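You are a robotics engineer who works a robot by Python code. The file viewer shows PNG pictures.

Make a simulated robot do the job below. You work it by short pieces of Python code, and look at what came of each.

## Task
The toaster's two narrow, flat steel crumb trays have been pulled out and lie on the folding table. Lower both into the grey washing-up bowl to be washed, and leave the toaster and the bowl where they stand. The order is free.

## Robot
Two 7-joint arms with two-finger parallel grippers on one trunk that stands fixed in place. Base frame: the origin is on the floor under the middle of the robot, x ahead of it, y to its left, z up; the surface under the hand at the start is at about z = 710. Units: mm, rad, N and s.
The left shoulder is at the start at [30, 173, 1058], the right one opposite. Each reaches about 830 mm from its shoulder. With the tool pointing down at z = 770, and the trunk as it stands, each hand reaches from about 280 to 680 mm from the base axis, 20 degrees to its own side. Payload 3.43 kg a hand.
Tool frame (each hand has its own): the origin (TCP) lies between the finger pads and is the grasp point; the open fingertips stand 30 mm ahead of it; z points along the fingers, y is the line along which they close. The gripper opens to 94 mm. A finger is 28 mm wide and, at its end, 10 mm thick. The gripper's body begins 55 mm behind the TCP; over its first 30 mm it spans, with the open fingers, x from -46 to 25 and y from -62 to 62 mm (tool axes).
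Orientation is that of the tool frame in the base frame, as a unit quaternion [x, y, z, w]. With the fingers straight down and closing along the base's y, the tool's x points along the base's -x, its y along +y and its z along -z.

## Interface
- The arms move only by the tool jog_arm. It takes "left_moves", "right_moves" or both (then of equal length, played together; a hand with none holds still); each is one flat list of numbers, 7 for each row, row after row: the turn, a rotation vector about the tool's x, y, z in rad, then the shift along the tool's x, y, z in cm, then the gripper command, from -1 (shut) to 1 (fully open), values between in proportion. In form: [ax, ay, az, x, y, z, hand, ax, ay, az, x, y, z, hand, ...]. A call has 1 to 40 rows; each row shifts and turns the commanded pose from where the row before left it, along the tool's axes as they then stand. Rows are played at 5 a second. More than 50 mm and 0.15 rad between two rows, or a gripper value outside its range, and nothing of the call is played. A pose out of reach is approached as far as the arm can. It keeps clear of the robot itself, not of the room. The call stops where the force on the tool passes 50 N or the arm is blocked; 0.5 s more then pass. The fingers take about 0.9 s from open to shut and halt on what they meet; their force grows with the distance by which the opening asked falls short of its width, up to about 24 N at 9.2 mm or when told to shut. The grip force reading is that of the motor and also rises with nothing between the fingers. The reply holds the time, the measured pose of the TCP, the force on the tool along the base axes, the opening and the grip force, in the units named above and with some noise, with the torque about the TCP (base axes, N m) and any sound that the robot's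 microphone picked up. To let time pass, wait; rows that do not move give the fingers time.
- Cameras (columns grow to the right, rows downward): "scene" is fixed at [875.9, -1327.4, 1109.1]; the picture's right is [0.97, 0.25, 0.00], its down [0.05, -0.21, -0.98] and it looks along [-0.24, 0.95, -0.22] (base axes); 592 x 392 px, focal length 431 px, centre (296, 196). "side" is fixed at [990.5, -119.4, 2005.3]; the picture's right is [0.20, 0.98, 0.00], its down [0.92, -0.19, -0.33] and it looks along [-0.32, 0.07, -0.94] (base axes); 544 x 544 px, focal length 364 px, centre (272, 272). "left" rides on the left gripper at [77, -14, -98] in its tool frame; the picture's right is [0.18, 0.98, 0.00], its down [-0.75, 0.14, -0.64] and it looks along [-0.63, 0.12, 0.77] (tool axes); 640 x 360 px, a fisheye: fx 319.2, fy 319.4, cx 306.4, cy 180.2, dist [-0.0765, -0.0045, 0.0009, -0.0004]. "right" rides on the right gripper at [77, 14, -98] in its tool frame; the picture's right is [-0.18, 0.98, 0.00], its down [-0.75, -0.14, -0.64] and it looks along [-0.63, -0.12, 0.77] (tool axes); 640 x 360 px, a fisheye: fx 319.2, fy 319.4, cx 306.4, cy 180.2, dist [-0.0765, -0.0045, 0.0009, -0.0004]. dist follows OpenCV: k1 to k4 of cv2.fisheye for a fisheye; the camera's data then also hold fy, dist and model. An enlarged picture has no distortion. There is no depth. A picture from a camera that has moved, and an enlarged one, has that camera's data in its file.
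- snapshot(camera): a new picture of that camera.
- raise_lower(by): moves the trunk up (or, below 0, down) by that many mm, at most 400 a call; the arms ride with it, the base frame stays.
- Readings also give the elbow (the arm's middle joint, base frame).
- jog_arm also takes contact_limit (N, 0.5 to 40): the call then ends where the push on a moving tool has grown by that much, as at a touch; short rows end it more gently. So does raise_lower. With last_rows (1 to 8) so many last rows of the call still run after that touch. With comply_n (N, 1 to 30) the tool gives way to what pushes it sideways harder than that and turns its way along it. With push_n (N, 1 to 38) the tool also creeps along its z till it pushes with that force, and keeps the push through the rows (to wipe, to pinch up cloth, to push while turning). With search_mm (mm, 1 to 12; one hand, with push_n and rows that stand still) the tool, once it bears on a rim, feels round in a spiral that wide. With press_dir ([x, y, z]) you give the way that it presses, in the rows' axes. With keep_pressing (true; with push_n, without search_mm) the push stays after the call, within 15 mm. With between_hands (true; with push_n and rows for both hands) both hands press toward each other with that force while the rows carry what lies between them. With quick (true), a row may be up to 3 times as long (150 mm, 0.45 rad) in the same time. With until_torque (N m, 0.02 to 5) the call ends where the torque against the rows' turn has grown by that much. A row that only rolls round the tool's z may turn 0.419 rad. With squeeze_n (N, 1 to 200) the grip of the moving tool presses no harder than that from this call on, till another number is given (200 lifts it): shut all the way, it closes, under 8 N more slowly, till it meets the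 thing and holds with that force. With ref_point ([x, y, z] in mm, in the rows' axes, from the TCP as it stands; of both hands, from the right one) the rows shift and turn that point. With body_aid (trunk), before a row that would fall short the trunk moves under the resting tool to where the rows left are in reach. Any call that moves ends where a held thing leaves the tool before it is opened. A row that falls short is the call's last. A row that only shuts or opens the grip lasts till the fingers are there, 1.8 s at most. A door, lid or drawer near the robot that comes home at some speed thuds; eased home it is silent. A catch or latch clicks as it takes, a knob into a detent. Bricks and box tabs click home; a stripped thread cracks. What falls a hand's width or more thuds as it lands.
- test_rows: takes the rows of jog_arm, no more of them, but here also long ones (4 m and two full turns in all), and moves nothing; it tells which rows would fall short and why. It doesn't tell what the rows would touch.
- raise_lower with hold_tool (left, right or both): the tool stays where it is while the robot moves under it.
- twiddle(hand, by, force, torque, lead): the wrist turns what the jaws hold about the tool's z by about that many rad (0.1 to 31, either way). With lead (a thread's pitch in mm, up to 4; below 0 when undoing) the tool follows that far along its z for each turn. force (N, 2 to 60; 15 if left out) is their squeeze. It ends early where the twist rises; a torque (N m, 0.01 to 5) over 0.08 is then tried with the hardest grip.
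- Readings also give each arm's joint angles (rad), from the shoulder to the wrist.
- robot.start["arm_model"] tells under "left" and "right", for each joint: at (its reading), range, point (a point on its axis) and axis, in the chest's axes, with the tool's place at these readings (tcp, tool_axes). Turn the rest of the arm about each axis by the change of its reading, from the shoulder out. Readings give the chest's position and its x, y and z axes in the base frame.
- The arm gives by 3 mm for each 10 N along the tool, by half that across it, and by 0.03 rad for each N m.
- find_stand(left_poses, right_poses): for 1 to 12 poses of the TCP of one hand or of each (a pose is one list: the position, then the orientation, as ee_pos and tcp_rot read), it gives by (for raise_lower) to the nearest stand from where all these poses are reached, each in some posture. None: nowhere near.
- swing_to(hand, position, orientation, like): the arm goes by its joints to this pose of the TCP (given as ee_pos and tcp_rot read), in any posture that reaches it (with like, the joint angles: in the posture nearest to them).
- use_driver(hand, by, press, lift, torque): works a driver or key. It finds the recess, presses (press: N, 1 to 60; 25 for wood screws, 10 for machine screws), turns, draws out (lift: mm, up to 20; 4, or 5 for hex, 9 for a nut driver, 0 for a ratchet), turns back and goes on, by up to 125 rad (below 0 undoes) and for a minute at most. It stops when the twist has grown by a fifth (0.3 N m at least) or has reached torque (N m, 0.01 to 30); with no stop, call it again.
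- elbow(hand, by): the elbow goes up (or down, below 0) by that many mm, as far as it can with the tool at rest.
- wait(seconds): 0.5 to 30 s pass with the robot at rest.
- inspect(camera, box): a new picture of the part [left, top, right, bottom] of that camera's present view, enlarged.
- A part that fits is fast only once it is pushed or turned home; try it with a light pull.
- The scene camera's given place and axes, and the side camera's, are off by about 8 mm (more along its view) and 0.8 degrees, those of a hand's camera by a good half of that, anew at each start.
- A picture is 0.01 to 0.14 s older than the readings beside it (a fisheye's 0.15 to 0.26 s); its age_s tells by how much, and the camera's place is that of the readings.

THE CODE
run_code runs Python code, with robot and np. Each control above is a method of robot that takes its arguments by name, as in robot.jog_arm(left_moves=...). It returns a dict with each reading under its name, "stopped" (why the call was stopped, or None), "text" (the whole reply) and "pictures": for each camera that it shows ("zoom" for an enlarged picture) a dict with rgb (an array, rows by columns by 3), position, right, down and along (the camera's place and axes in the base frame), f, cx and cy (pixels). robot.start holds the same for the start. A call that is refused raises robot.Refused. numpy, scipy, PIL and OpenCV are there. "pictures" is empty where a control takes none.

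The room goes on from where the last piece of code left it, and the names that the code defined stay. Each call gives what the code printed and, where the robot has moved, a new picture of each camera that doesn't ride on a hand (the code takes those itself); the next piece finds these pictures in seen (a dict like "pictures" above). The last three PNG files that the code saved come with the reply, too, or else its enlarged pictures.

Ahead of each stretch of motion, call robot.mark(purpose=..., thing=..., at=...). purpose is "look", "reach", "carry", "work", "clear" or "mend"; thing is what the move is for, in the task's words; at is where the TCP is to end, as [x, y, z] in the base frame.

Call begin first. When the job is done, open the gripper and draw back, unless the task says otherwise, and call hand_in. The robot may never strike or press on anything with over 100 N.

Request:
begin()

```text
The code runs in /workdir/runs/start0.
time: 0.0
left_ee_pos: [389.4, 266.1, 1176.1]
left_tcp_rot: [0.0, 1.0, -0.001, 0.0]
left_wrist_force: [-0.5, 0.4, -0.4]
left_torque: [0.03, -0.02, 0.04]
left_finger_gap: 93.8
left_gripper_force: 0.0
left_joint angles: [-0.099, 0.082, -0.035, 1.55, -0.347, 1.536, 0.082]
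left_elbow: [93.3, 280.8, 1358.6]
right_ee_pos: [316.3, -485.4, 1108.6]
right_tcp_rot: [0.0, 1.0, 0.0, 0.0]
right_wrist_force: [0.4, -0.3, -0.3]
right_torque: [0.02, 0.01, -0.01]
right_finger_gap: 94.0
right_gripper_force: 0.1
right_joint angles: [0.517, 0.056, -0.11, 1.545, -0.283, 1.34, -0.59]
right_elbow: [74.4, -312.1, 1349.7]
trunk travel left (down, up): [-175.0, 235.0]
chest position: [-1.0, 0.9, 1058.2]
chest axes: [[1.0, 0.0, 0.0], [0.0, 1.0, 0.0], [0.0, 0.0, 1.0]]
at 0 s; pictures: scene, side
```

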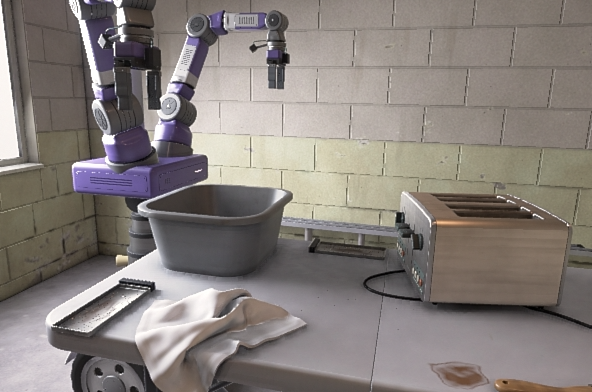

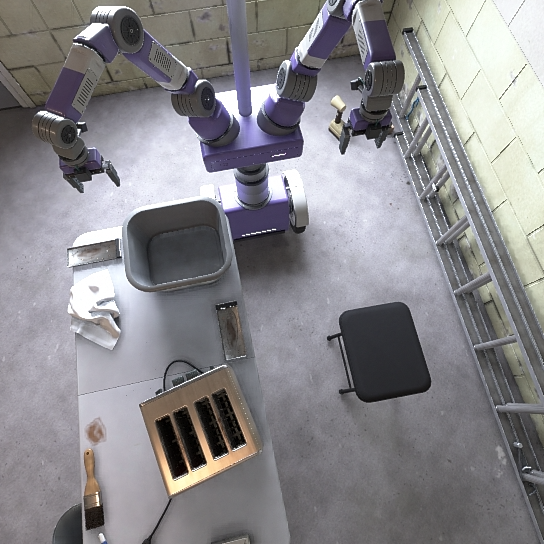

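```python
from PIL import Image
import json
print(robot.start.keys())
print(robot.start['pictures'].keys())
for k,v in robot.start['pictures'].items():
    print(k,{a:b for a,b in v.items() if a!='rgb'})
print(robot.start['arm_model'])
Z={}
def zoom(cam,box,name):
    r=robot.inspect(camera=cam,box=box)
    p=r['pictures']['zoom']
    Z[name]=p
    Image.fromarray(p['rgb']).save(name+'.png')
    print(name,p['rgb'].shape,{a:b for a,b in p.items() if a!='rgb'})
    return p
zoom('side',[50,215,140,305],'sideA')
zoom('side',[185,285,275,375],'sideB')
zoom('side',[105,175,255,325],'sideBowl')
```

```text
dict_keys(['stopped', 'text', 'time', 'left_ee_pos', 'left_tcp_rot', 'left_wrist_force', 'left_torque', 'left_finger_gap', 'left_gripper_force', 'left_joint angles', 'left_elbow', 'right_ee_pos', 'right_tcp_rot', 'right_wrist_force', 'right_torque', 'right_finger_gap', 'right_gripper_force', 'right_joint angles', 'right_elbow', 'trunk travel left (down, up)', 'chest position', 'chest axes', 'pictures', 'arm_model'])
dict_keys(['scene', 'right', 'left', 'side'])
scene {'position': array([  875.9, -1327.4,  1109.1]), 'right': array([0.9684, 0.2493, 0.    ]), 'down': array([ 0.0538, -0.2091, -0.9764]), 'along': array([-0.2434,  0.9456, -0.2159]), 'f': 430.7, 'cx': 296.0, 'cy': 196.0, 'age_s': 0.103}
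right {'position': array([ 239.3, -470.5, 1206.2]), 'right': array([0.1838, 0.983 , 0.0023]), 'down': array([ 0.7529, -0.1423,  0.6425]), 'along': array([ 0.6318, -0.1163, -0.7663]), 'f': 319.2, 'cx': 306.4, 'cy': 180.2, 'fy': 319.4, 'dist': array([-0.0765, -0.0045,  0.0009, -0.0004]), 'model': 'fisheye', 'age_s': 0.238}
left {'position': array([ 313.6,  250.8, 1274.2]), 'right': array([-1.838e-01,  9.829e-01,  8.000e-04]), 'down': array([0.7547, 0.1406, 0.6408]), 'along': array([ 0.6297,  0.1184, -0.7677]), 'f': 319.2, 'cx': 306.4, 'cy': 180.2, 'fy': 319.4, 'dist': array([-0.0765, -0.0045,  0.0009, -0.0004]), 'model': 'fisheye', 'age_s': 0.161}
side {'position': array([ 990.5, -119.4, 2005.3]), 'right': array([0.205 , 0.9788, 0.    ]), 'down': array([ 0.9244, -0.1936, -0.3287]), 'along': array([-0.3218,  0.0674, -0.9444]), 'f': 363.5, 'cx': 272.0, 'cy': 272.0, 'age_s': 0.104}
{'left': {'at': [-0.10018, 0.08203, -0.03473, 1.55055, -0.34662, 1.53519, 0.08238], 'range': [[-2.25147, 2.25147], [-1.46608, 2.05949], [-2.56563, 2.56563], [0.03491, 2.56563], [-2.86234, 2.86234], [-2.00713, 2.00713], [-3.00197, 3.00197]], 'point': [[30.0, 119.2, -148.5], [30.0, 173.4, 0.0], [37.9, 205.8, 90.8], [91.6, 278.0, 300.8], [188.6, 282.1, 330.8], [390.1, 265.4, 323.6], [390.1, 265.4, 253.6]], 'axis': [[0.0, 0.3429, 0.9394], [0.1, 0.9347, -0.3412], [-0.0814, -0.3341, -0.939], [0.0655, 0.9383, -0.3395], [-0.996, 0.0823, 0.0355], [0.0824, 0.9966, 0.0], [-0.0001, 0.0, 1.0]], 'slides': [False, False, False, False, False, False, False], 'tcp': [390.2, 265.4, 118.6], 'tool_axes': [[-1.0, 0.0001, -0.0001], [0.0001, 1.0, 0.0], [0.0001, 0.0, -1.0]]}, 'right': {'at': [0.51662, 0.05515, -0.11065, 1.54444, -0.28309, 1.34076, -0.58957], 'range': [[-2.25147, 2.25147], [-1.46608, 2.05949], [-2.56563, 2.56563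], [0.03491, 2.56563], [-2.86234, 2.86234], [-2.00713, 2.00713], [-3.00197, 3.00197]], 'point': [[30.0, -119.2, -148.5], [30.0, -173.4, 0.0], [34.6, -209.0, 89.8], [74.1, -311.0, 290.4], [152.2, -375.1, 301.9], [315.9, -484.6, 255.8], [315.9, -484.6, 185.8]], 'axis': [[0.0, 0.3429, -0.9394], [0.494, 0.8168, 0.2982], [0.0479, -0.368, 0.9286], [0.5868, 0.7627, 0.2719], [0.8093, -0.5414, -0.228], [0.5561, 0.8311, 0.0], [0.0001, 0.0, -1.0]], 'slides': [False, False, False, False, False, False, False], 'tcp': [315.9, -484.6, 50.8], 'tool_axes': [[-1.0, 0.0, -0.0001], [0.0, 1.0, -0.0001], [0.0001, 0.0, -1.0]]}}
sideA (544, 544, 3) {'position': array([ 990.5, -119.4, 2005.3]), 'right': array([0.205 , 0.9788, 0.    ]), 'down': array([ 0.9244, -0.1936, -0.3287]), 'along': array([-0.3218,  0.0674, -0.9444]), 'f': 2196.9, 'cx': 1341.9, 'cy': 344.5, 'age_s': 0.104}
sideB (544, 544, 3) {'position': array([ 990.5, -119.4, 2005.3]), 'right': array([0.205 , 0.9788, 0.    ]), 'down': array([ 0.9244, -0.1936, -0.3287]), 'along': array([-0.3218,  0.0674, -0.9444]), 'f': 2196.9, 'cx': 525.9, 'cy': -78.6, 'age_s': 0.104}
sideBowl (544, 544, 3) {'position': array([ 990.5, -119.4, 2005.3]), 'right': array([0.205 , 0.9788, 0.    ]), 'down': array([ 0.9244, -0.1936, -0.3287]), 'along': array([-0.3218,  0.0674, -0.9444]), 'f': 1318.1, 'cx': 605.7, 'cy': 351.8, 'age_s': 0.104}
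at 0 s; pictures: sideA.png, sideB.png, sideBowl.png
```

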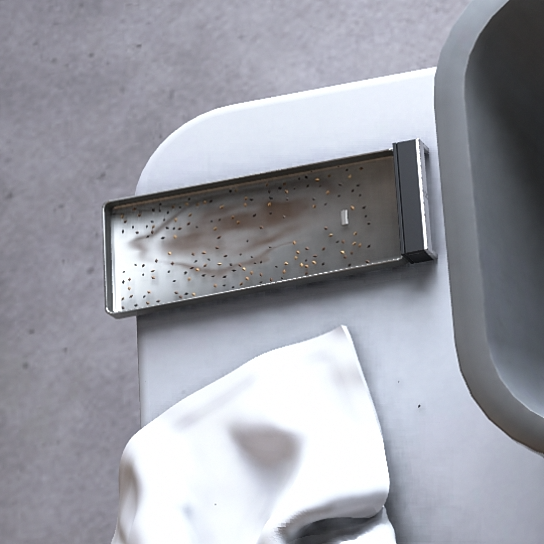

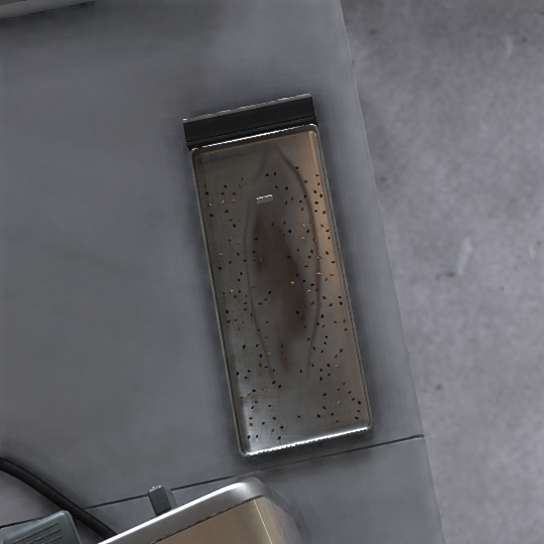

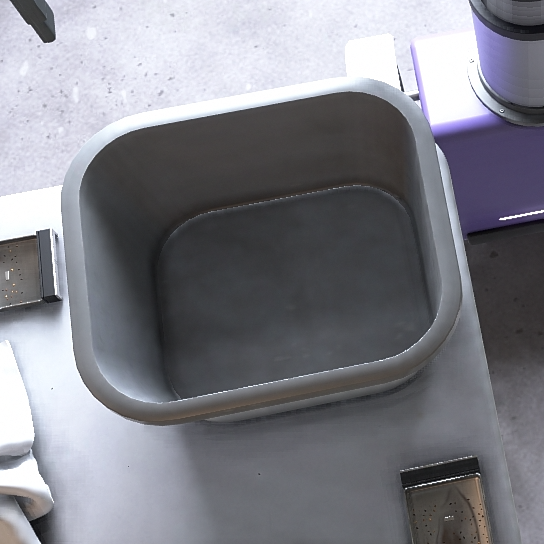

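```python
zoom('scene',[40,260,175,350],'scA')
zoom('scene',[290,210,410,290],'scB')
zoom('scene',[125,170,305,290],'scBowl')
```

```text
scA (392, 592, 3) {'position': array([  875.9, -1327.4,  1109.1]), 'right': array([0.9684, 0.2493, 0.    ]), 'down': array([ 0.0538, -0.2091, -0.9764]), 'along': array([-0.2434,  0.9456, -0.2159]), 'f': 1876.2, 'cx': 1117.0, 'cy': -278.8, 'age_s': 0.103}
scB (392, 592, 3) {'position': array([  875.9, -1327.4,  1109.1]), 'right': array([0.9684, 0.2493, 0.    ]), 'down': array([ 0.0538, -0.2091, -0.9764]), 'along': array([-0.2434,  0.9456, -0.2159]), 'f': 2110.7, 'cx': 31.4, 'cy': -68.6, 'age_s': 0.103}
scBowl (392, 592, 3) {'position': array([  875.9, -1327.4,  1109.1]), 'right': array([0.9684, 0.2493, 0.    ]), 'down': array([ 0.0538, -0.2091, -0.9764]), 'along': array([-0.2434,  0.9456, -0.2159]), 'f': 1407.1, 'cx': 560.6, 'cy': 84.9, 'age_s': 0.103}
at 0 s; pictures: scA.png, scB.png, scBowl.png
```

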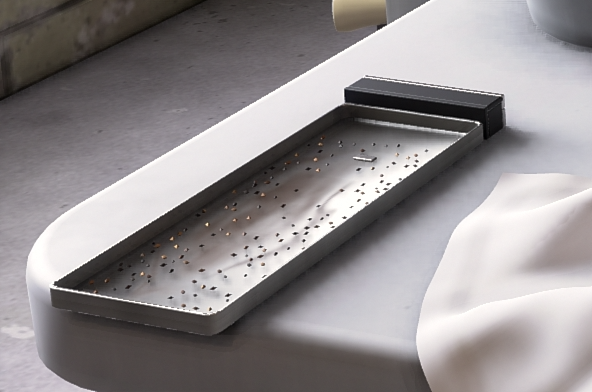

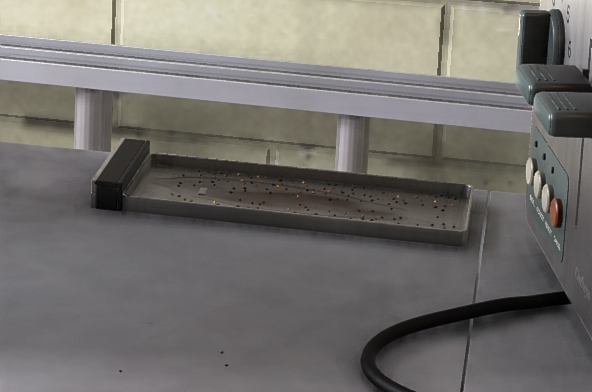

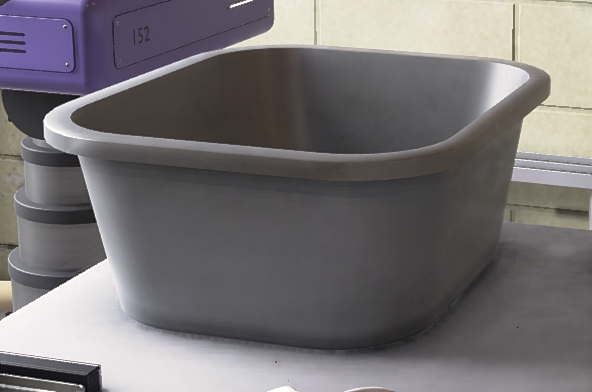

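```python
def snap(cam,name):
    r=robot.snapshot(camera=cam)
    p=r['pictures'][cam]
    Z[name]=p
    Image.fromarray(p['rgb']).save(name+'.png')
    return p
snap('left','L0');snap('right','R0')
```

```text
at 0 s; pictures: L0.png, R0.png
```

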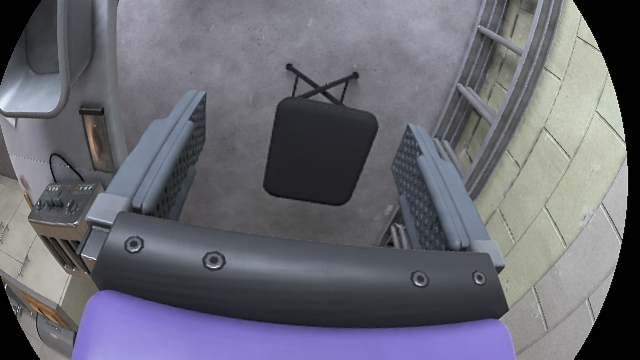

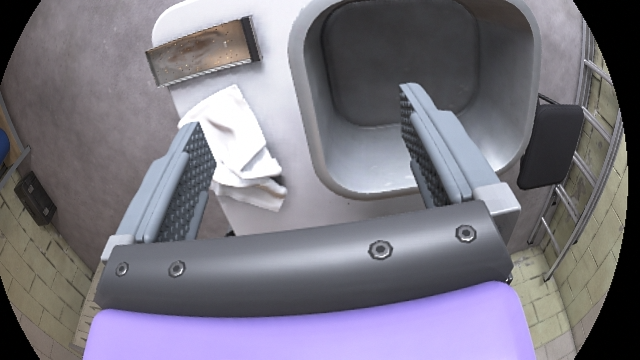

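```python
import cv2
def ray(p,u,v):
    if p.get('model')=='fisheye':
        K=np.array([[p['f'],0,p['cx']],[0,p['fy'],p['cy']],[0,0,1]])
        x,y=cv2.fisheye.undistortPoints(np.array([[[u,v]]],float),K,np.array(p['dist']))[0,0]
    else:
        x=(u-p['cx'])/p['f'];y=(v-p['cy'])/p['f']
    d=p['right']*x+p['down']*y+p['along']
    return np.array(p['position'],float),d/np.linalg.norm(d)
def onz(p,u,v,z):
    o,d=ray(p,u,v); return o+d*(z-o[2])/d[2]
def tri(*obs):
    A=np.zeros((3,3));b=np.zeros(3);R=[]
    for p,u,v in obs:
        o,d=ray(p,u,v);M=np.eye(3)-np.outer(d,d);A+=M;b+=M@o;R.append((o,M))
    x=np.linalg.solve(A,b)
    return x,[round(np.linalg.norm(M@(x-o)),1) for o,M in R]
def proj(p,X):
    X=np.array(X,float)-p['position']
    c=np.array([X@p['right'],X@p['down'],X@p['along']])
    if p.get('model')=='fisheye':
        r=np.hypot(c[0],c[1]);th=np.arctan2(r,c[2]);k=p['dist']
        td=th*(1+k[0]*th**2+k[1]*th**4+k[2]*th**6+k[3]*th**8)
        return np.array([p['cx']+p['f']*td*c[0]/r,p['cy']+p['fy']*td*c[1]/r])
    return np.array([p['cx']+p['f']*c[0]/c[2],p['cy']+p['f']*c[1]/c[2]])
np.set_printoptions(precision=1,suppress=True)
print('A')
for a,b in [((103,203),(51,287)),((108,315),(216,316)),((419,139),(366,76)),((431,257),(503,94)),((394,142),(346,88)),((405,253),(486,107))]:
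    print(tri((Z['sideA'],*a),(Z['scA'],*b)),onz(Z['sideA'],*a,722),onz(Z['scA'],*b,722))
print('B')
for a,b in [((183,119),(92,181)),((311,94),(124,139)),((186,139),(122,183)),((314,114),(150,141)),((241,455),(466,231)),((372,428),(471,186))]:
    print(tri((Z['sideB'],*a),(Z['scB'],*b)),onz(Z['sideB'],*a,722),onz(Z['scB'],*b,722))
zoom('right',[130,0,290,100],'RzA')
zoom('left',[50,80,160,190],'LzB')
zoom('right',[270,0,560,220],'RzBowl')
```

```text
A
(array([ 299.5, -774.8,  727.5]), [np.float64(3.0), np.float64(3.0)]) [ 299.7 -775.6  722. ] [ 286.2 -765.4  722. ]
(array([ 375.7, -774.3,  725.6]), [np.float64(3.0), np.float64(3.0)]) [ 377.  -774.4  722. ] [ 366.5 -767.8  722. ]
(array([ 299.2, -574.3,  733.8]), [np.float64(3.1), np.float64(3.1)]) [ 296.1 -576.8  722. ] [ 275.9 -548.2  722. ]
(array([ 378.1, -574.2,  731.8]), [np.float64(5.5), np.float64(5.5)]) [ 379.2 -575.1  722. ] [ 356.9 -550.7  722. ]
(array([ 298.6, -589.6,  734. ]), [np.float64(2.7), np.float64(2.7)]) [ 294.9 -592.6  722. ] [ 275.6 -564.   722. ]
(array([ 375.1, -588.5,  732.1]), [np.float64(2.8), np.float64(2.8)]) [ 373.2 -590.9  722. ] [ 357.5 -566.8  722. ]
B
(array([ 634.5, -254.5,  725.9]), [np.float64(0.5), np.float64(0.5)]) [ 633.9 -254.8  722. ] [ 631.5 -243.3  722. ]
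(array([ 635.4, -176.8,  725.7]), [np.float64(0.0), np.float64(0.0)]) [ 634.4 -177.   722. ] [ 633.1 -165.9  722. ]
(array([ 649.2, -254.3,  726.6]), [np.float64(1.5), np.float64(1.5)]) [ 646.4 -255.   722. ] [ 648.2 -242.4  722. ]
(array([ 649.5, -177.1,  726.1]), [np.float64(1.4), np.float64(1.4)]) [ 647.  -177.4  722. ] [ 648.7 -165.8  722. ]
(array([ 835. , -253.6,  715.6]), [np.float64(0.5), np.float64(0.5)]) [ 835.3 -252.9  722. ] [ 836.2 -271.2  722. ]
(array([ 834.6, -177.4,  714.4]), [np.float64(0.3), np.float64(0.3)]) [ 835.8 -177.   722. ] [ 835.  -199.4  722. ]
RzA (640, 640, 3) {'position': array([ 239.3, -470.5, 1206.2]), 'right': array([0.2, 1. , 0. ]), 'down': array([ 0.8, -0.1,  0.6]), 'along': array([ 0.6, -0.1, -0.8]), 'f': 886.5, 'cx': 686.6, 'cy': 784.9, 'age_s': 0.238}
LzB (640, 640, 3) {'position': array([ 313.6,  250.8, 1274.2]), 'right': array([-0.2,  1. ,  0. ]), 'down': array([0.8, 0.1, 0.6]), 'along': array([ 0.6,  0.1, -0.8]), 'f': 871.7, 'cx': 1079.0, 'cy': 511.5, 'age_s': 0.161}
RzBowl (640, 640, 3) {'position': array([ 239.3, -470.5, 1206.2]), 'right': array([0.2, 1. , 0. ]), 'down': array([ 0.8, -0.1,  0.6]), 'along': array([ 0.6, -0.1, -0.8]), 'f': 389.9, 'cx': 51.8, 'cy': 494.1, 'age_s': 0.238}
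at 0 s; pictures: RzA.png, LzB.png, RzBowl.png
```

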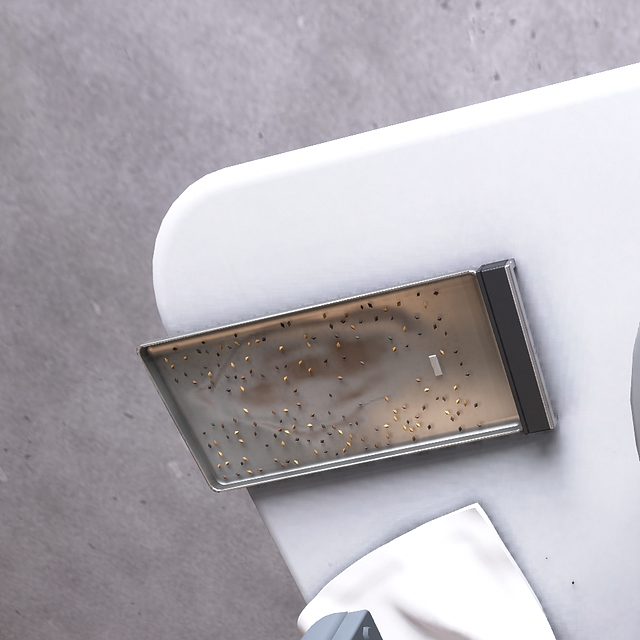

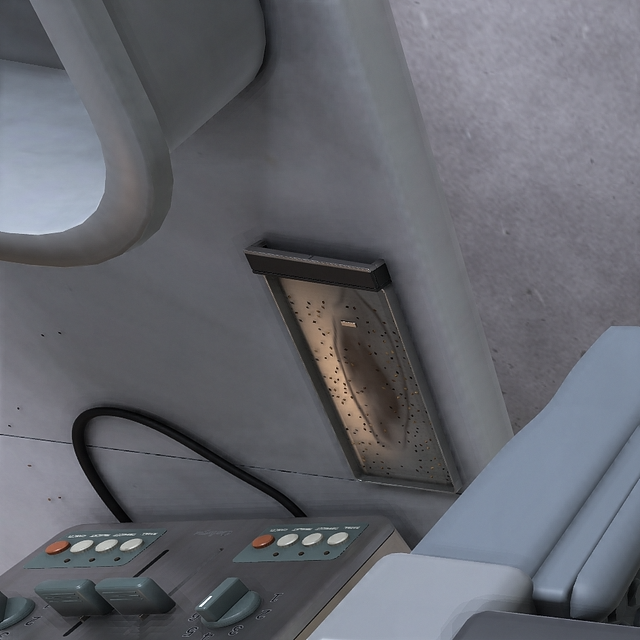

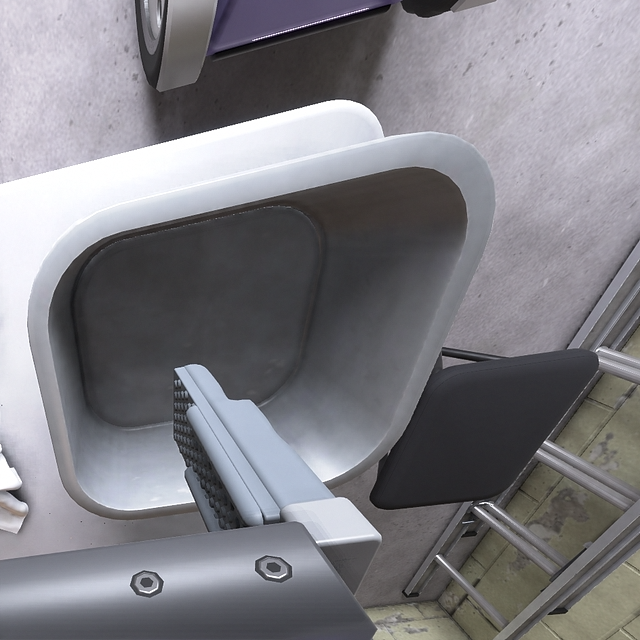

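```python
from scipy.optimize import least_squares
def rr_sdf(P,cx,cy,a,b,r,th):
    c,s=np.cos(th),np.sin(th)
    q=np.abs(np.stack([(P[:,0]-cx)*c+(P[:,1]-cy)*s,-(P[:,0]-cx)*s+(P[:,1]-cy)*c],1))-np.array([a-r,b-r])
    return np.linalg.norm(np.maximum(q,0),axis=1)+np.minimum(q.max(1),0)-r
rim_in={'sideBowl':[(78,200),(90,165),(135,133),(230,112),(340,92),(385,101),(412,135),(428,210),(439,290),(428,328),(390,357),(280,381),(170,402),(125,393),(95,355),(84,270)],
 'scBowl':[(70,115),(90,103),(150,78),(220,53),(280,47),(400,54),(490,61),(529,76),(505,100),(450,138),(400,151),(350,154),(250,146),(130,135),(85,127)],
 'RzBowl':[(48,315),(62,270),(110,236),(250,203),(400,168),(445,175),(467,215),(440,295),(395,410),(365,458),(120,507),(80,485),(62,410)]}
def f(x):
    return np.concatenate([rr_sdf(np.array([onz(Z[k],u,v,x[6]) for u,v in pts]),*x[:6]) for k,pts in rim_in.items()])
s=least_squares(f,[400,-350,130,160,50,0,850]);print(s.x,s.x[5]*57.3,np.abs(s.fun).mean())
rim=s.x
for k in ['sideBowl','RzBowl']:
    P=np.array([onz(Z[k],u,v,rim[6]) for u,v in rim_in[k]])
    s=least_squares(lambda x:rr_sdf(P,*x),rim[:6]);print(k,s.x,s.x[5]*57.3,np.abs(s.fun).mean())
fl={'sideBowl':[(160,255),(175,228),(205,212),(280,198),(355,185),(390,193),(410,215),(422,265),(430,310),(163,320),(170,380)],
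'RzBowl':[(75,300),(85,262),(115,238),(200,220),(280,204),(315,215),(325,245),(312,310),(298,365),(275,395),(130,428),(95,415),(82,380)]}
for k in fl:
    P=np.array([onz(Z[k],u,v,718) for u,v in fl[k]])
    s=least_squares(lambda x:rr_sdf(P,*x),rim[:6]);print('floor',k,s.x,s.x[5]*57.3,np.abs(s.fun).mean())
print('A from right cam')
for uv,z in [((139,346),722),((214,491),722),((508,260),728),((553,428),728),((481,265),728),((527,433),728)]:
    print(onz(Z['RzA'],*uv,z))
print('B from left cam')
for uv,z in [((246,250),728),((384,260),728),((252,272),728),((380,290),728),((361,480),722),((457,491),722)]:
    print(onz(Z['LzB'],*uv,z))
from scipy.spatial.transform import Rotation as Rot
R0=Rot.from_quat([0,1,0,0])
def ori(yaw,tilt=0):
    # tilt>0: fingers point along the (yawed) +x
    return Rot.from_euler('z',yaw,degrees=True)*Rot.from_euler('y',-tilt,degrees=True)*R0
print(ori(0,25).as_matrix())
for x,t in [(690,10),(690,15),(690,20),(705,15),(705,20),(705,25),(720,20),(720,25),(720,30),(735,30),(735,35)]:
    try:
        r=robot.find_stand(right_poses=[[x,-215,742]+list(ori(0,t).as_quat())])
        print(x,t,r['text'])
    except Exception as e: print(x,t,e)
print(robot.find_stand(right_poses=[[338,-668,742]+list(ori(-90,0).as_quat())])['text'])
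```

```text
[ 424.9 -336.4  144.6  159.7   69.4   -0.   866.6] -0.515055599196854 3.6046595428532764
sideBowl [ 426.9 -336.5  141.9  161.7   71.8    0. ] 0.6841655837662846 0.6974775680092025
RzBowl [ 420.1 -335.   136.   156.9   60.2    0. ] 0.5212674126328155 0.7463275391303898
floor sideBowl [1701.1 -336.4 1393.   136.8   62.5   -0. ] -0.039532149788033245 0.6337549093578357
floor RzBowl [ 424.9 -330.7  117.   137.3   63.8   -0. ] -0.9755880626969523 0.635987202845561
A from right cam
[ 304.2 -761.7  722. ]
[ 379.6 -763.4  722. ]
[ 301.4 -566.4  728. ]
[ 379.7 -567.1  728. ]
[ 301.  -579.6  728. ]
[ 379.6 -581.3  728. ]
B from left cam
[ 642.8 -239.9  728. ]
[ 633.6 -153.6  728. ]
[ 658.7 -242.3  728. ]
[ 656.9 -163.   728. ]
[ 839.5 -235.   722. ]
[ 837.4 -162.5  722. ]
[[-0.9  0.   0.4]
 [ 0.   1.   0. ]
 [-0.4  0.  -0.9]]
690 10 by: None
690 15 by: None
690 20 by: -100.0
705 15 by: None
705 20 by: None
705 25 by: -100.0
720 20 by: None
720 25 by: None
720 30 by: -100.0
735 30 by: None
735 35 by: -100.0
by: -100.0
at 0 s; pictures: scene, side
```

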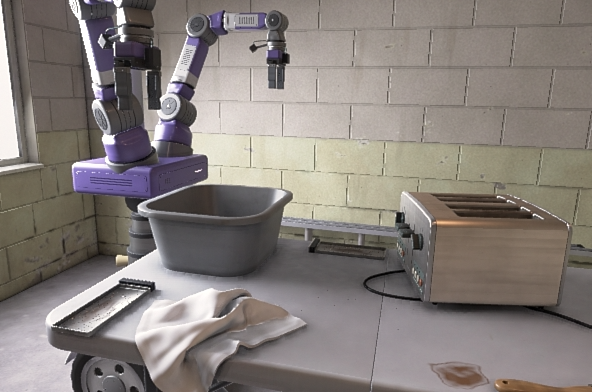

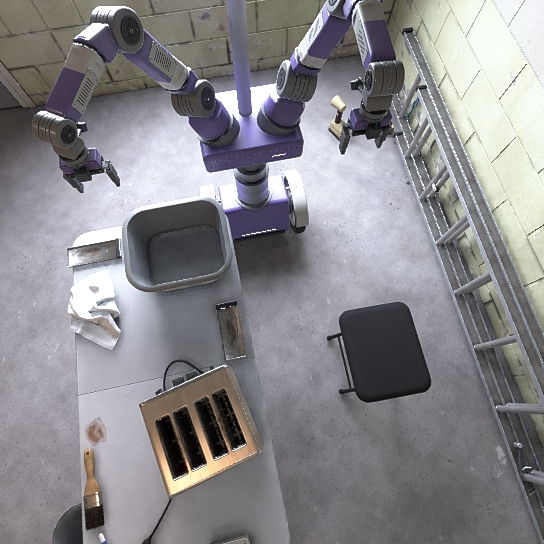

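```python
zoom('scene',[225,0,325,100],'scLH')
zoom('scene',[70,0,200,130],'scRH')
zoom('side',[120,345,270,495],'sideT')
```

```text
scLH (392, 592, 3) {'position': array([  875.9, -1327.4,  1109.1]), 'right': array([1. , 0.2, 0. ]), 'down': array([ 0.1, -0.2, -1. ]), 'along': array([-0.2,  0.9, -0.2]), 'f': 1688.5, 'cx': 378.3, 'cy': 768.3, 'age_s': 0.103}
scRH (392, 592, 3) {'position': array([  875.9, -1327.4,  1109.1]), 'right': array([1. , 0.2, 0. ]), 'down': array([ 0.1, -0.2, -1. ]), 'along': array([-0.2,  0.9, -0.2]), 'f': 1298.9, 'cx': 781.5, 'cy': 591.0, 'age_s': 0.103}
sideT (544, 544, 3) {'position': array([ 990.5, -119.4, 2005.3]), 'right': array([0.2, 1. , 0. ]), 'down': array([ 0.9, -0.2, -0.3]), 'along': array([-0.3,  0.1, -0.9]), 'f': 1318.1, 'cx': 551.3, 'cy': -264.7, 'age_s': 0.104}
at 0 s; pictures: scLH.png, scRH.png, sideT.png
```

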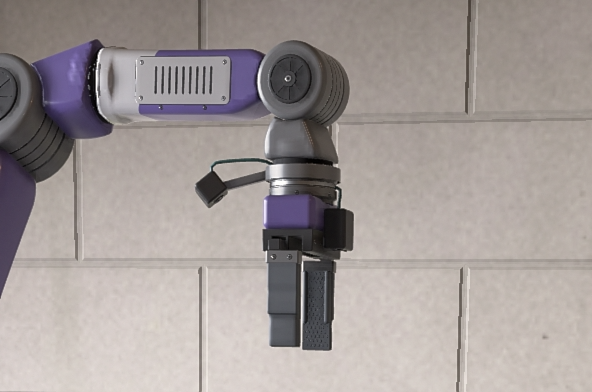

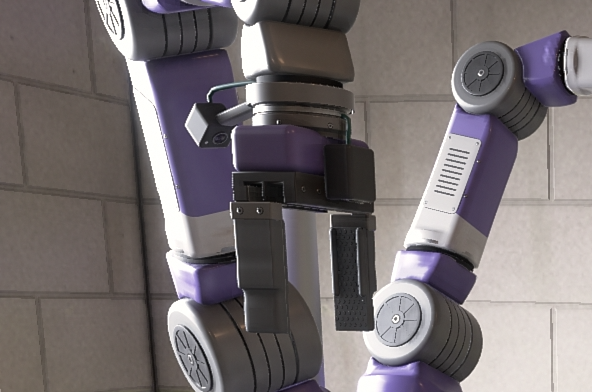

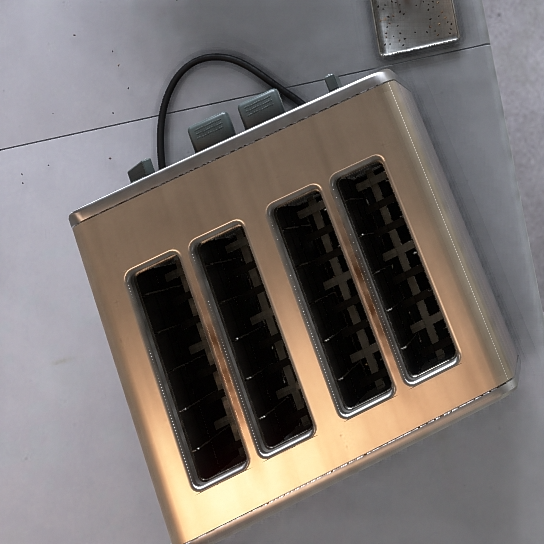

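```python
np.set_printoptions(precision=2,suppress=True,linewidth=160)
M=robot.start['arm_model']['right']
AT=np.array(M['at']);PT=np.array(M['point']);AX=np.array(M['axis']);RG=np.array(M['range'])
def fk(q,chest=(0,0,1058)):
    R=np.eye(3);t=np.zeros(3);pts=[]
    for i in range(7):
        pts.append(R@PT[i]+t+chest)
        Ri=Rot.from_rotvec(AX[i]/np.linalg.norm(AX[i])*(q[i]-AT[i])).as_matrix()
        t=R@(PT[i]-Ri@PT[i])+t;R=R@Ri
    return R@np.array(M['tcp'])+t+chest,R@np.array(M['tool_axes']).T,np.array(pts)
for q4 in [0.035,0.1,0.2,0.3,0.4,0.5,0.7]:
    q=AT.copy();q[3]=q4;p=fk(q)[2];print(q4,np.linalg.norm(p[5]-p[1]))
def ik(pos,R,q0,ch=1058,w=0.02):
    def f(q):
        p,Rq,_=fk(q,(0,0,ch))
        return np.r_[p-pos,200*Rot.from_matrix(Rq@R.as_matrix().T).as_rotvec(),w*(q-q0)]
    s=least_squares(f,np.clip(q0,RG[:,0]+.03,RG[:,1]-.03),bounds=(RG[:,0]+.02,RG[:,1]-.02))
    return s.x,np.linalg.norm(s.fun[:6])
def oriF(yaw,tilt):
    # camera on the upper side; fingers point along azimuth yaw
    return ori(yaw,tilt)*Rot.from_euler('z',180,degrees=True)
rng=np.random.default_rng(0)
for ch in [1058,958]:
  for x,t in [(712,30),(712,35)]:
    print('ch',ch,x,t)
    n=0
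    for i in range(14):
        q0=rng.uniform(RG[:,0],RG[:,1])
        q,e=ik(np.array([x,-215,744]),oriF(0,t),q0,ch)
        if e<1: print(q,fk(q,(0,0,ch))[2][3])
    print(robot.find_stand(right_poses=[[x,-215,744]+list(oriF(0,t).as_quat())])['text'])
print('toaster',onz(Z['sideT'],393,73,900),onz(Z['sideT'],70,215,900),onz(Z['sideT'],332,74,820),onz(Z['sideT'],275,90,860))
print(tri((Z['sideT'],70,215),(robot.start['pictures']['scene'],433,222)))
```

```text
0.035 621.1176563411915
0.1 622.7456523254631
0.2 623.9676004140871
0.3 623.632399042343
0.4 621.7408899896698
0.5 618.297823496721
0.7 606.7954847816176
ch 1058 712 30
[-0.25  1.73 -1.45  0.82  1.64  0.75  2.44] [ 346.55 -112.36 1022.17]
[ 0.54  1.87  1.8   0.82 -2.42  1.11 -2.85] [ 314.17 -264.92  931.19]
[ 0.01  1.39 -0.36  0.82  0.11  0.39  2.98] [ 353.12 -195.76 1075.49]
[-0.03  1.41 -0.46  0.82 -2.84 -0.4  -0.26] [ 353.64 -186.76 1074.97]
[ 0.39  1.45  0.67  0.82 -1.43  0.66 -2.64] [ 337.35 -273.84 1032.31]
[ 0.25  1.38  0.27  0.82 -0.97  0.5  -2.75] [ 345.34 -249.37 1058.79]
[ 0.31  1.4   0.42  0.82 -1.16  0.56 -2.69] [ 342.45 -260.09 1049.81]
[-0.25  1.82 -1.68  0.82 -1.29 -0.86 -0.67] [ 341.96 -105.57 1000.64]
[ 0.09  1.37 -0.15  0.82  2.84 -0.4   0.07] [ 351.26 -215.3  1073.59]
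[ 0.45  1.51  0.88  0.82  1.5  -0.75  0.51] [ 332.56 -281.89 1014.48]
[ 0.49  1.57  1.04  0.82  1.35 -0.82  0.49] [ 328.76 -285.26  999.34]
[-0.03  1.41 -0.46  0.82 -2.84 -0.4  -0.26] [ 353.64 -186.76 1074.97]
by: -100.0
ch 1058 712 35
[ 0.09  1.33 -0.14  0.94  2.7  -0.23  0.21] [ 349.75 -220.77 1084.87]
[ 0.08  1.34 -0.17  0.94 -0.38  0.23 -2.98] [ 350.1  -218.06 1085.43]
[ 0.2   1.33  0.09  0.94  2.2  -0.3   0.52] [ 346.03 -243.9  1077.07]
[ 0.51  1.5   0.89  0.94 -1.82  0.68 -2.47] [ 325.29 -299.79 1012.84]
[-0.04  1.37 -0.45  0.94 -2.69 -0.23 -0.43] [ 352.76 -187.39 1086.98]
[ 0.62  1.86  1.67  0.94  0.73 -1.03  0.39] [ 303.34 -285.27  923.9 ]
[ 0.5   1.49  0.86  0.94  1.34 -0.67  0.67] [ 326.01 -298.99 1015.42]
[ 0.29  1.35  0.31  0.94 -1.27  0.4  -2.49] [ 341.3  -264.29 1064.58]
[ 0.34  1.37  0.43  0.94 -1.4   0.45 -2.45] [ 338.44 -273.74 1056.24]
[ 0.5   1.49  0.87  0.94  1.34 -0.67  0.67] [ 325.95 -299.06 1015.19]
by: -100.0
ch 958 712 30
[ 0.34  2.    2.55  0.97  0.19 -1.48  0.03] [ 324.53 -215.43  828.78]
[-0.13  1.2  -0.51  0.97 -2.84 -0.5  -0.26] [ 340.89 -181.64 1050.15]
[ 0.34  2.    2.55  0.97  0.19 -1.48  0.03] [ 324.53 -215.43  828.78]
[ 0.42  1.28  0.83  0.97  1.67 -0.84  0.53] [ 328.6  -296.88  986.32]
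[ 0.51  1.42  1.18  0.97  1.35 -1.01  0.51] [ 325.38 -306.94  946.63]
[-0.37  1.57 -1.49  0.97  1.56  0.88  2.44] [343.15 -93.44 985.46]
[ 0.53  1.45  1.25  0.97  1.29 -1.05  0.5 ] [ 324.82 -307.16  937.95]
[-0.31  1.36 -1.03  0.97 -2.08 -0.65 -0.61] [ 343.37 -127.99 1028.35]
[ 0.06  1.14 -0.06  0.97 -0.43  0.51 -2.98] [ 337.33 -227.83 1046.29]
[ 0.3   1.19  0.49  0.97  2.   -0.69  0.47] [ 331.97 -276.33 1016.54]
[-0.29  1.34 -0.98  0.97 -2.15 -0.63 -0.59] [ 343.23 -133.08 1031.97]
by: -100.0
ch 958 712 35
[-0.4   1.47 -1.28  1.08  1.53  0.69  2.28] [ 339.61  -93.45 1012.43]
[ 0.33  1.16  0.49  1.08  1.83 -0.57  0.64] [ 326.23 -287.8  1024.09]
[ 0.    1.11 -0.19  1.08  2.84 -0.33  0.11] [ 334.31 -218.74 1060.7 ]
[-0.13  1.15 -0.46  1.08 -2.84 -0.33 -0.3 ] [ 336.77 -187.27 1062.44]
[-0.13  1.15 -0.46  1.08 -2.84 -0.33 -0.3 ] [ 336.77 -187.27 1062.44]
[-0.2   1.19 -0.63  1.08  0.64  0.36  2.62] [ 338.02 -167.04 1059.46]
[ 0.19  1.11  0.19  1.08  2.18 -0.44  0.51] [ 330.01 -260.3  1045.49]
[ 0.45  1.23  0.77  1.08  1.58 -0.71  0.67] [ 322.45 -308.35  996.35]
[-0.23  2.04 -2.45  1.08 -0.68 -1.29 -0.55] [327.44 -89.28 859.68]
[ 0.3   1.14  0.43  1.08  1.9  -0.54  0.62] [ 327.05 -282.47 1029.25]
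by: -100.0
toaster [ 872.74 -226.59  900.  ] [ 927.93 -493.85  900.  ] [ 854.13 -286.67  820.  ] [ 861.85 -329.95  860.  ]
(array([ 929.23, -499.28,  884.37]), [np.float64(2.2), np.float64(2.2)])
at 0 s; pictures: scene, side
```

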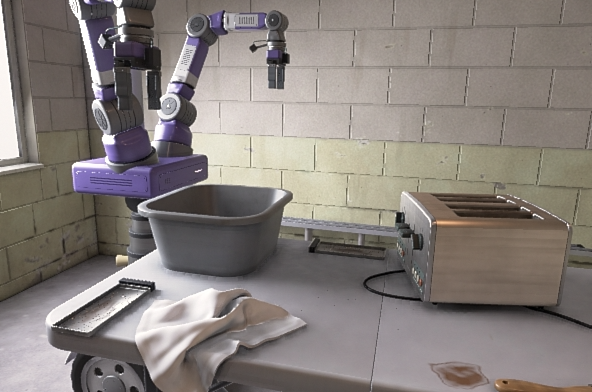

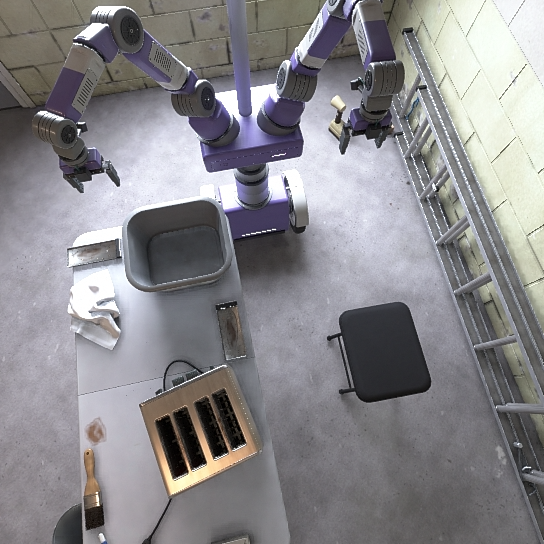

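```python
def rows_from(p0,R0_,poses,grips):
    rows=[];p=np.array(p0,float);R=R0_
    for (pp,RR),g in zip(poses,grips):
        pp=np.array(pp,float)
        rows+=list((R.inv()*RR).as_rotvec())+list(R.inv().apply(pp-p)/10)+[float(g)]
        p,R=pp,RR
    return [float(v) for v in rows]
cur=robot.start
p0=np.array(cur['right_ee_pos']);Rc=Rot.from_quat(cur['right_tcp_rot'])
def test(poses,p=None,R=None):
    r=robot.test_rows(right_moves=rows_from(p0 if p is None else p,Rc if R is None else R,poses,[1]*len(poses)))
    print(r['text']);return r
P=[([338,-668,860],ori(90)),([338,-668,741],ori(90)),([338,-660,920],ori(90)),([375,-335,920],ori(90)),([375,-335,745],ori(90)),([375,-335,920],ori(90)),
([550,-270,940],oriF(-45,15)),([716,-215,900],oriF(0,28)),([716,-215,744],oriF(0,28)),([716,-215,920],oriF(0,28)),([600,-270,930],oriF(-45,28)),([471,-325,920],oriF(-90,28)),([471,-325,748],oriF(-90,28)),([471,-300,950],oriF(-90,28))]
r=test(P)
print(r.keys())
```

```text
every row is in reach
dict_keys(['stopped', 'text', 'every row is in reach', 'pictures'])
at 0 s; pictures: scene, side
```

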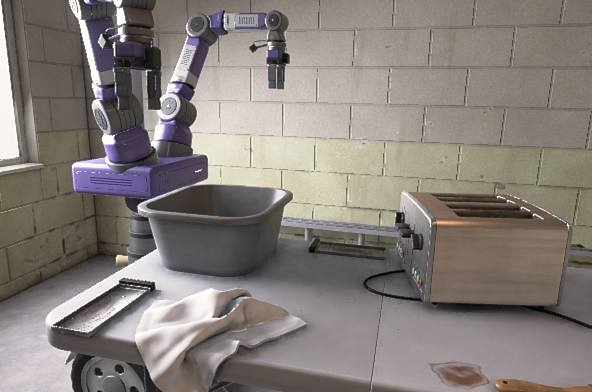

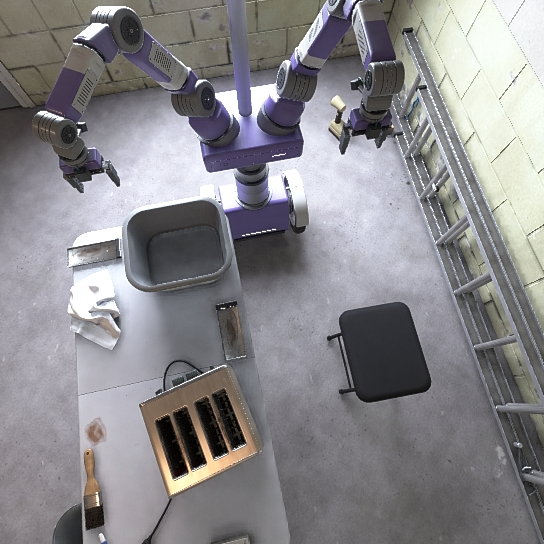

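```python
from scipy.interpolate import PchipInterpolator
from scipy.spatial.transform import RotationSpline, Slerp
S={'p':np.array(robot.start['right_ee_pos'],float),'R':Rot.from_quat(robot.start['right_tcp_rot']),'last':robot.start}
def plan(wps,vmax=40,wmax=0.125,p0=None,R0_=None,ramp=3):
    P=[S['p'] if p0 is None else np.array(p0,float)]+[np.array(w[0],float) for w in wps]
    Rs=[S['R'] if R0_ is None else R0_]+[w[1] for w in wps]
    d=[max(np.linalg.norm(P[i+1]-P[i])/vmax,(Rs[i].inv()*Rs[i+1]).magnitude()/wmax,1e-3) for i in range(len(P)-1)]
    t=np.r_[0,np.cumsum(d)]
    fp=PchipInterpolator(t,np.array(P));fr=Slerp(t,Rot.concatenate(Rs))
    tt=np.linspace(0,t[-1],600);PP=fp(tt);RR=fr(tt)
    c=np.r_[0,np.cumsum(np.maximum(np.linalg.norm(np.diff(PP,axis=0),axis=1)/vmax,(RR[:-1].inv()*RR[1:]).magnitude()/wmax)+1e-9)]
    n=1
    while True:
        v=np.minimum(1,np.minimum(np.arange(1,n+1),np.arange(n,0,-1))/(ramp+1e-9))
        if v.sum()>=c[-1]:break
        n+=1
    s=np.interp(np.cumsum(v)/v.sum()*c[-1],c,tt)
    return [(fp(x),fr(min(x,t[-1]))) for x in s]
def show(r):
    R=Rot.from_quat(r['right_tcp_rot'])
    print('stopped',r['stopped'],'t',r['time'],'pos',r['right_ee_pos'],'cmd',S['p'],'rot err deg',np.degrees((R*S['R'].inv()).as_rotvec()))
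    print(' F',r['right_wrist_force'],'T',r['right_torque'],'gap',r['right_finger_gap'],'grip',r['right_gripper_force'],'q',r['right_joint angles'],'elbow',r['right_elbow'],'chest',r['chest position'])
    for l in r['text'].split('\n'):
        if not l.startswith(('left_','right_','chest','time','trunk')):print('  |',l)
def play(poses,g,**kw):
    gs=g if hasattr(g,'__len__') else [g]*len(poses)
    r=robot.jog_arm(right_moves=rows_from(S['p'],S['R'],poses,gs),**kw)
    S['p'],S['R']=np.array(poses[-1][0],float),poses[-1][1];S['last']=r
    show(r)
    return r
def sync():
    r=S['last'];S['p']=np.array(r['right_ee_pos'],float);S['R']=Rot.from_quat(r['right_tcp_rot'])
robot.mark(purpose='reach',thing='crumb tray by the table corner',at=[339,-664,742])
pl=plan([([335,-635,940],ori(65)),([339,-664,815],ori(90))]);print(len(pl))
r=play(pl,1)
snap('right','R1');zoom('right',[130,0,490,260],'R1z')
```

```text
15
stopped None t 3.5 pos [340.7, -663.1, 814.4] cmd [ 339. -664.  815.] rot err deg [-0.24 -0.08  0.16]
 F [-1.3, -0.6, -0.7] T [0.01, 0.02, -0.01] gap 94.0 grip 0.1 q [1.007, 0.874, 0.035, 0.979, -0.257, 1.004, -2.454] elbow [177.5, -450.9, 1149.8] chest [-1.0, 0.8, 1058.2]
  | right joints allow a turn about the tool's z of: [5.934, -0.698]
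R1z (640, 640, 3) {'position': array([ 325.7, -739.6,  911. ]), 'right': array([-0.98,  0.18, -0.  ]), 'down': array([0.14, 0.76, 0.64]), 'along': array([ 0.12,  0.63, -0.77]), 'f': 400.9, 'cx': 310.5, 'cy': 420.9, 'age_s': 0.255}
at 4 s; pictures: scene, side, R1.png, R1z.png
```

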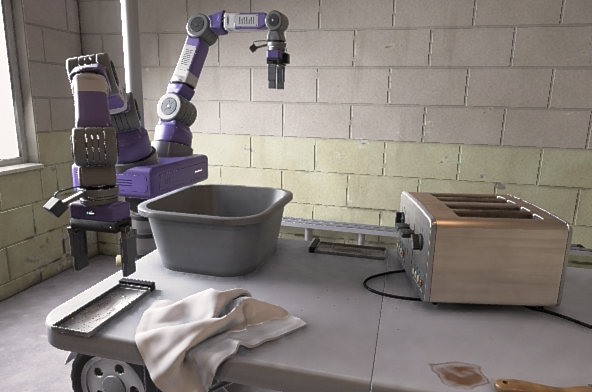

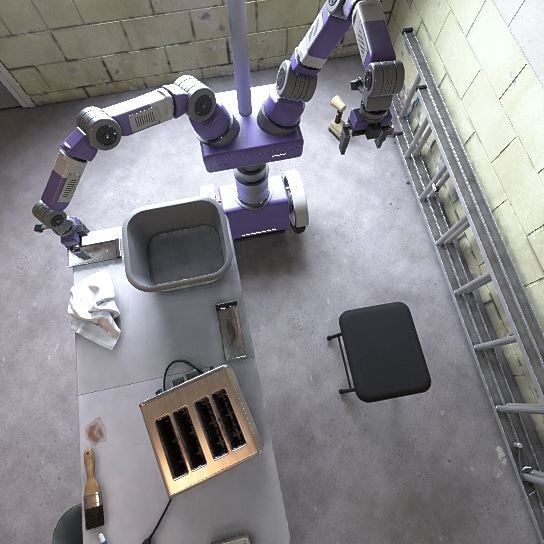

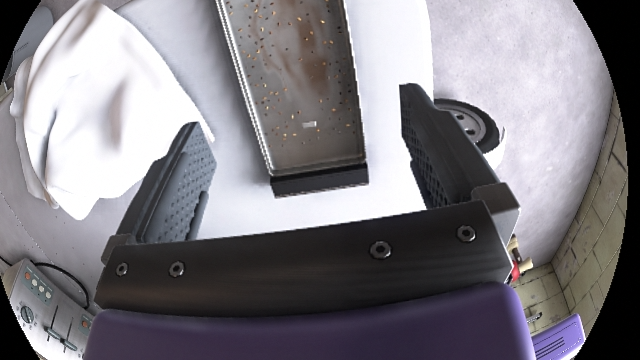

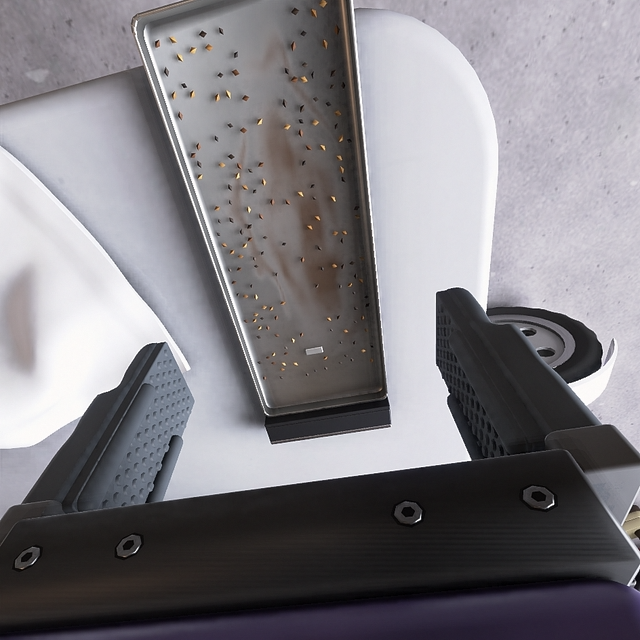

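```python
p=Z['R1z'];r=S['last'];Rt=Rot.from_quat(r['right_tcp_rot']);pt=np.array(r['right_ee_pos'])
for x in (14,-14):
    for y in (47,-47,57,-57):
        print(x,y,proj(p,pt+Rt.apply([x,y,30])))
print('tri')
for a,b in [((314,351),(435,365)),((271,443),(553,428)),((391,427),(508,260)),((267,427),(527,433)),((390,408),(481,265)),((133,20),(214,491))]:
    print(tri((p,*a),(Z['RzA'],*b)))
for z in (716,722):
  print(z)
  for uv in [(132,25),(198,222),(265,415),(353,10),(370,200),(388,395)]:
    print(onz(p,*uv,z))
from PIL import ImageDraw
def overlay(p,pts,name,sc=2):
    im=Image.fromarray(p['rgb']).resize((p['rgb'].shape[1]*sc,p['rgb'].shape[0]*sc),Image.LANCZOS);d=ImageDraw.Draw(im)
    for X in pts:
        u,v=proj(p,X)*sc;d.ellipse([u-2,v-2,u+2,v+2],outline='red')
    im.save(name)
overlay(p,[pt+Rt.apply([x,y,30]) for x in (14,-14) for y in (47,-47,57,-57)]+[pt+Rt.apply([x,y,z]) for x in (14,-14) for y in (47,-47) for z in (20,10,0,-10,-20)],'ov.png')
zoom('scene',[40,200,190,350],'sc1')
```

```text
14 47 [440.08 306.14]
14 -47 [172.63 351.94]
14 57 [471.17 300.82]
14 -57 [146.58 356.4 ]
-14 47 [438.6  375.91]
-14 -47 [200.46 411.93]
-14 57 [466.01 371.76]
-14 -57 [177.03 415.47]
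tri
(array([ 344.52, -623.81,  705.09]), [np.float64(0.9), np.float64(0.9)])
(array([ 383.14, -569.1 ,  718.38]), [np.float64(0.6), np.float64(0.6)])
(array([ 304.28, -568.25,  717.35]), [np.float64(1.5), np.float64(1.5)])
(array([ 382.48, -583.4 ,  719.08]), [np.float64(0.2), np.float64(0.2)])
(array([ 303.99, -582.15,  715.46]), [np.float64(1.4), np.float64(1.4)])
(array([ 383.26, -769.3 ,  712.53]), [np.float64(0.8), np.float64(0.8)])
716
[ 384.03 -767.73  716.  ]
[ 383.96 -703.64  716.  ]
[ 382.4  -590.63  716.  ]
[ 308.06 -757.46  716.  ]
[ 307.44 -698.52  716.  ]
[ 305.99 -592.33  716.  ]
722
[ 382.23 -766.87  722.  ]
[ 382.16 -704.74  722.  ]
[ 380.65 -595.21  722.  ]
[ 308.61 -756.91  722.  ]
[ 308.   -699.78  722.  ]
[ 306.6  -596.86  722.  ]
sc1 (392, 592, 3) {'position': array([  875.9, -1327.4,  1109.1]), 'right': array([0.97, 0.25, 0.  ]), 'down': array([ 0.05, -0.21, -0.98]), 'along': array([-0.24,  0.95, -0.22]), 'f': 1125.7, 'cx': 769.0, 'cy': -10.5, 'age_s': 0.087}
at 4 s; pictures: ov.png, sc1.png
```

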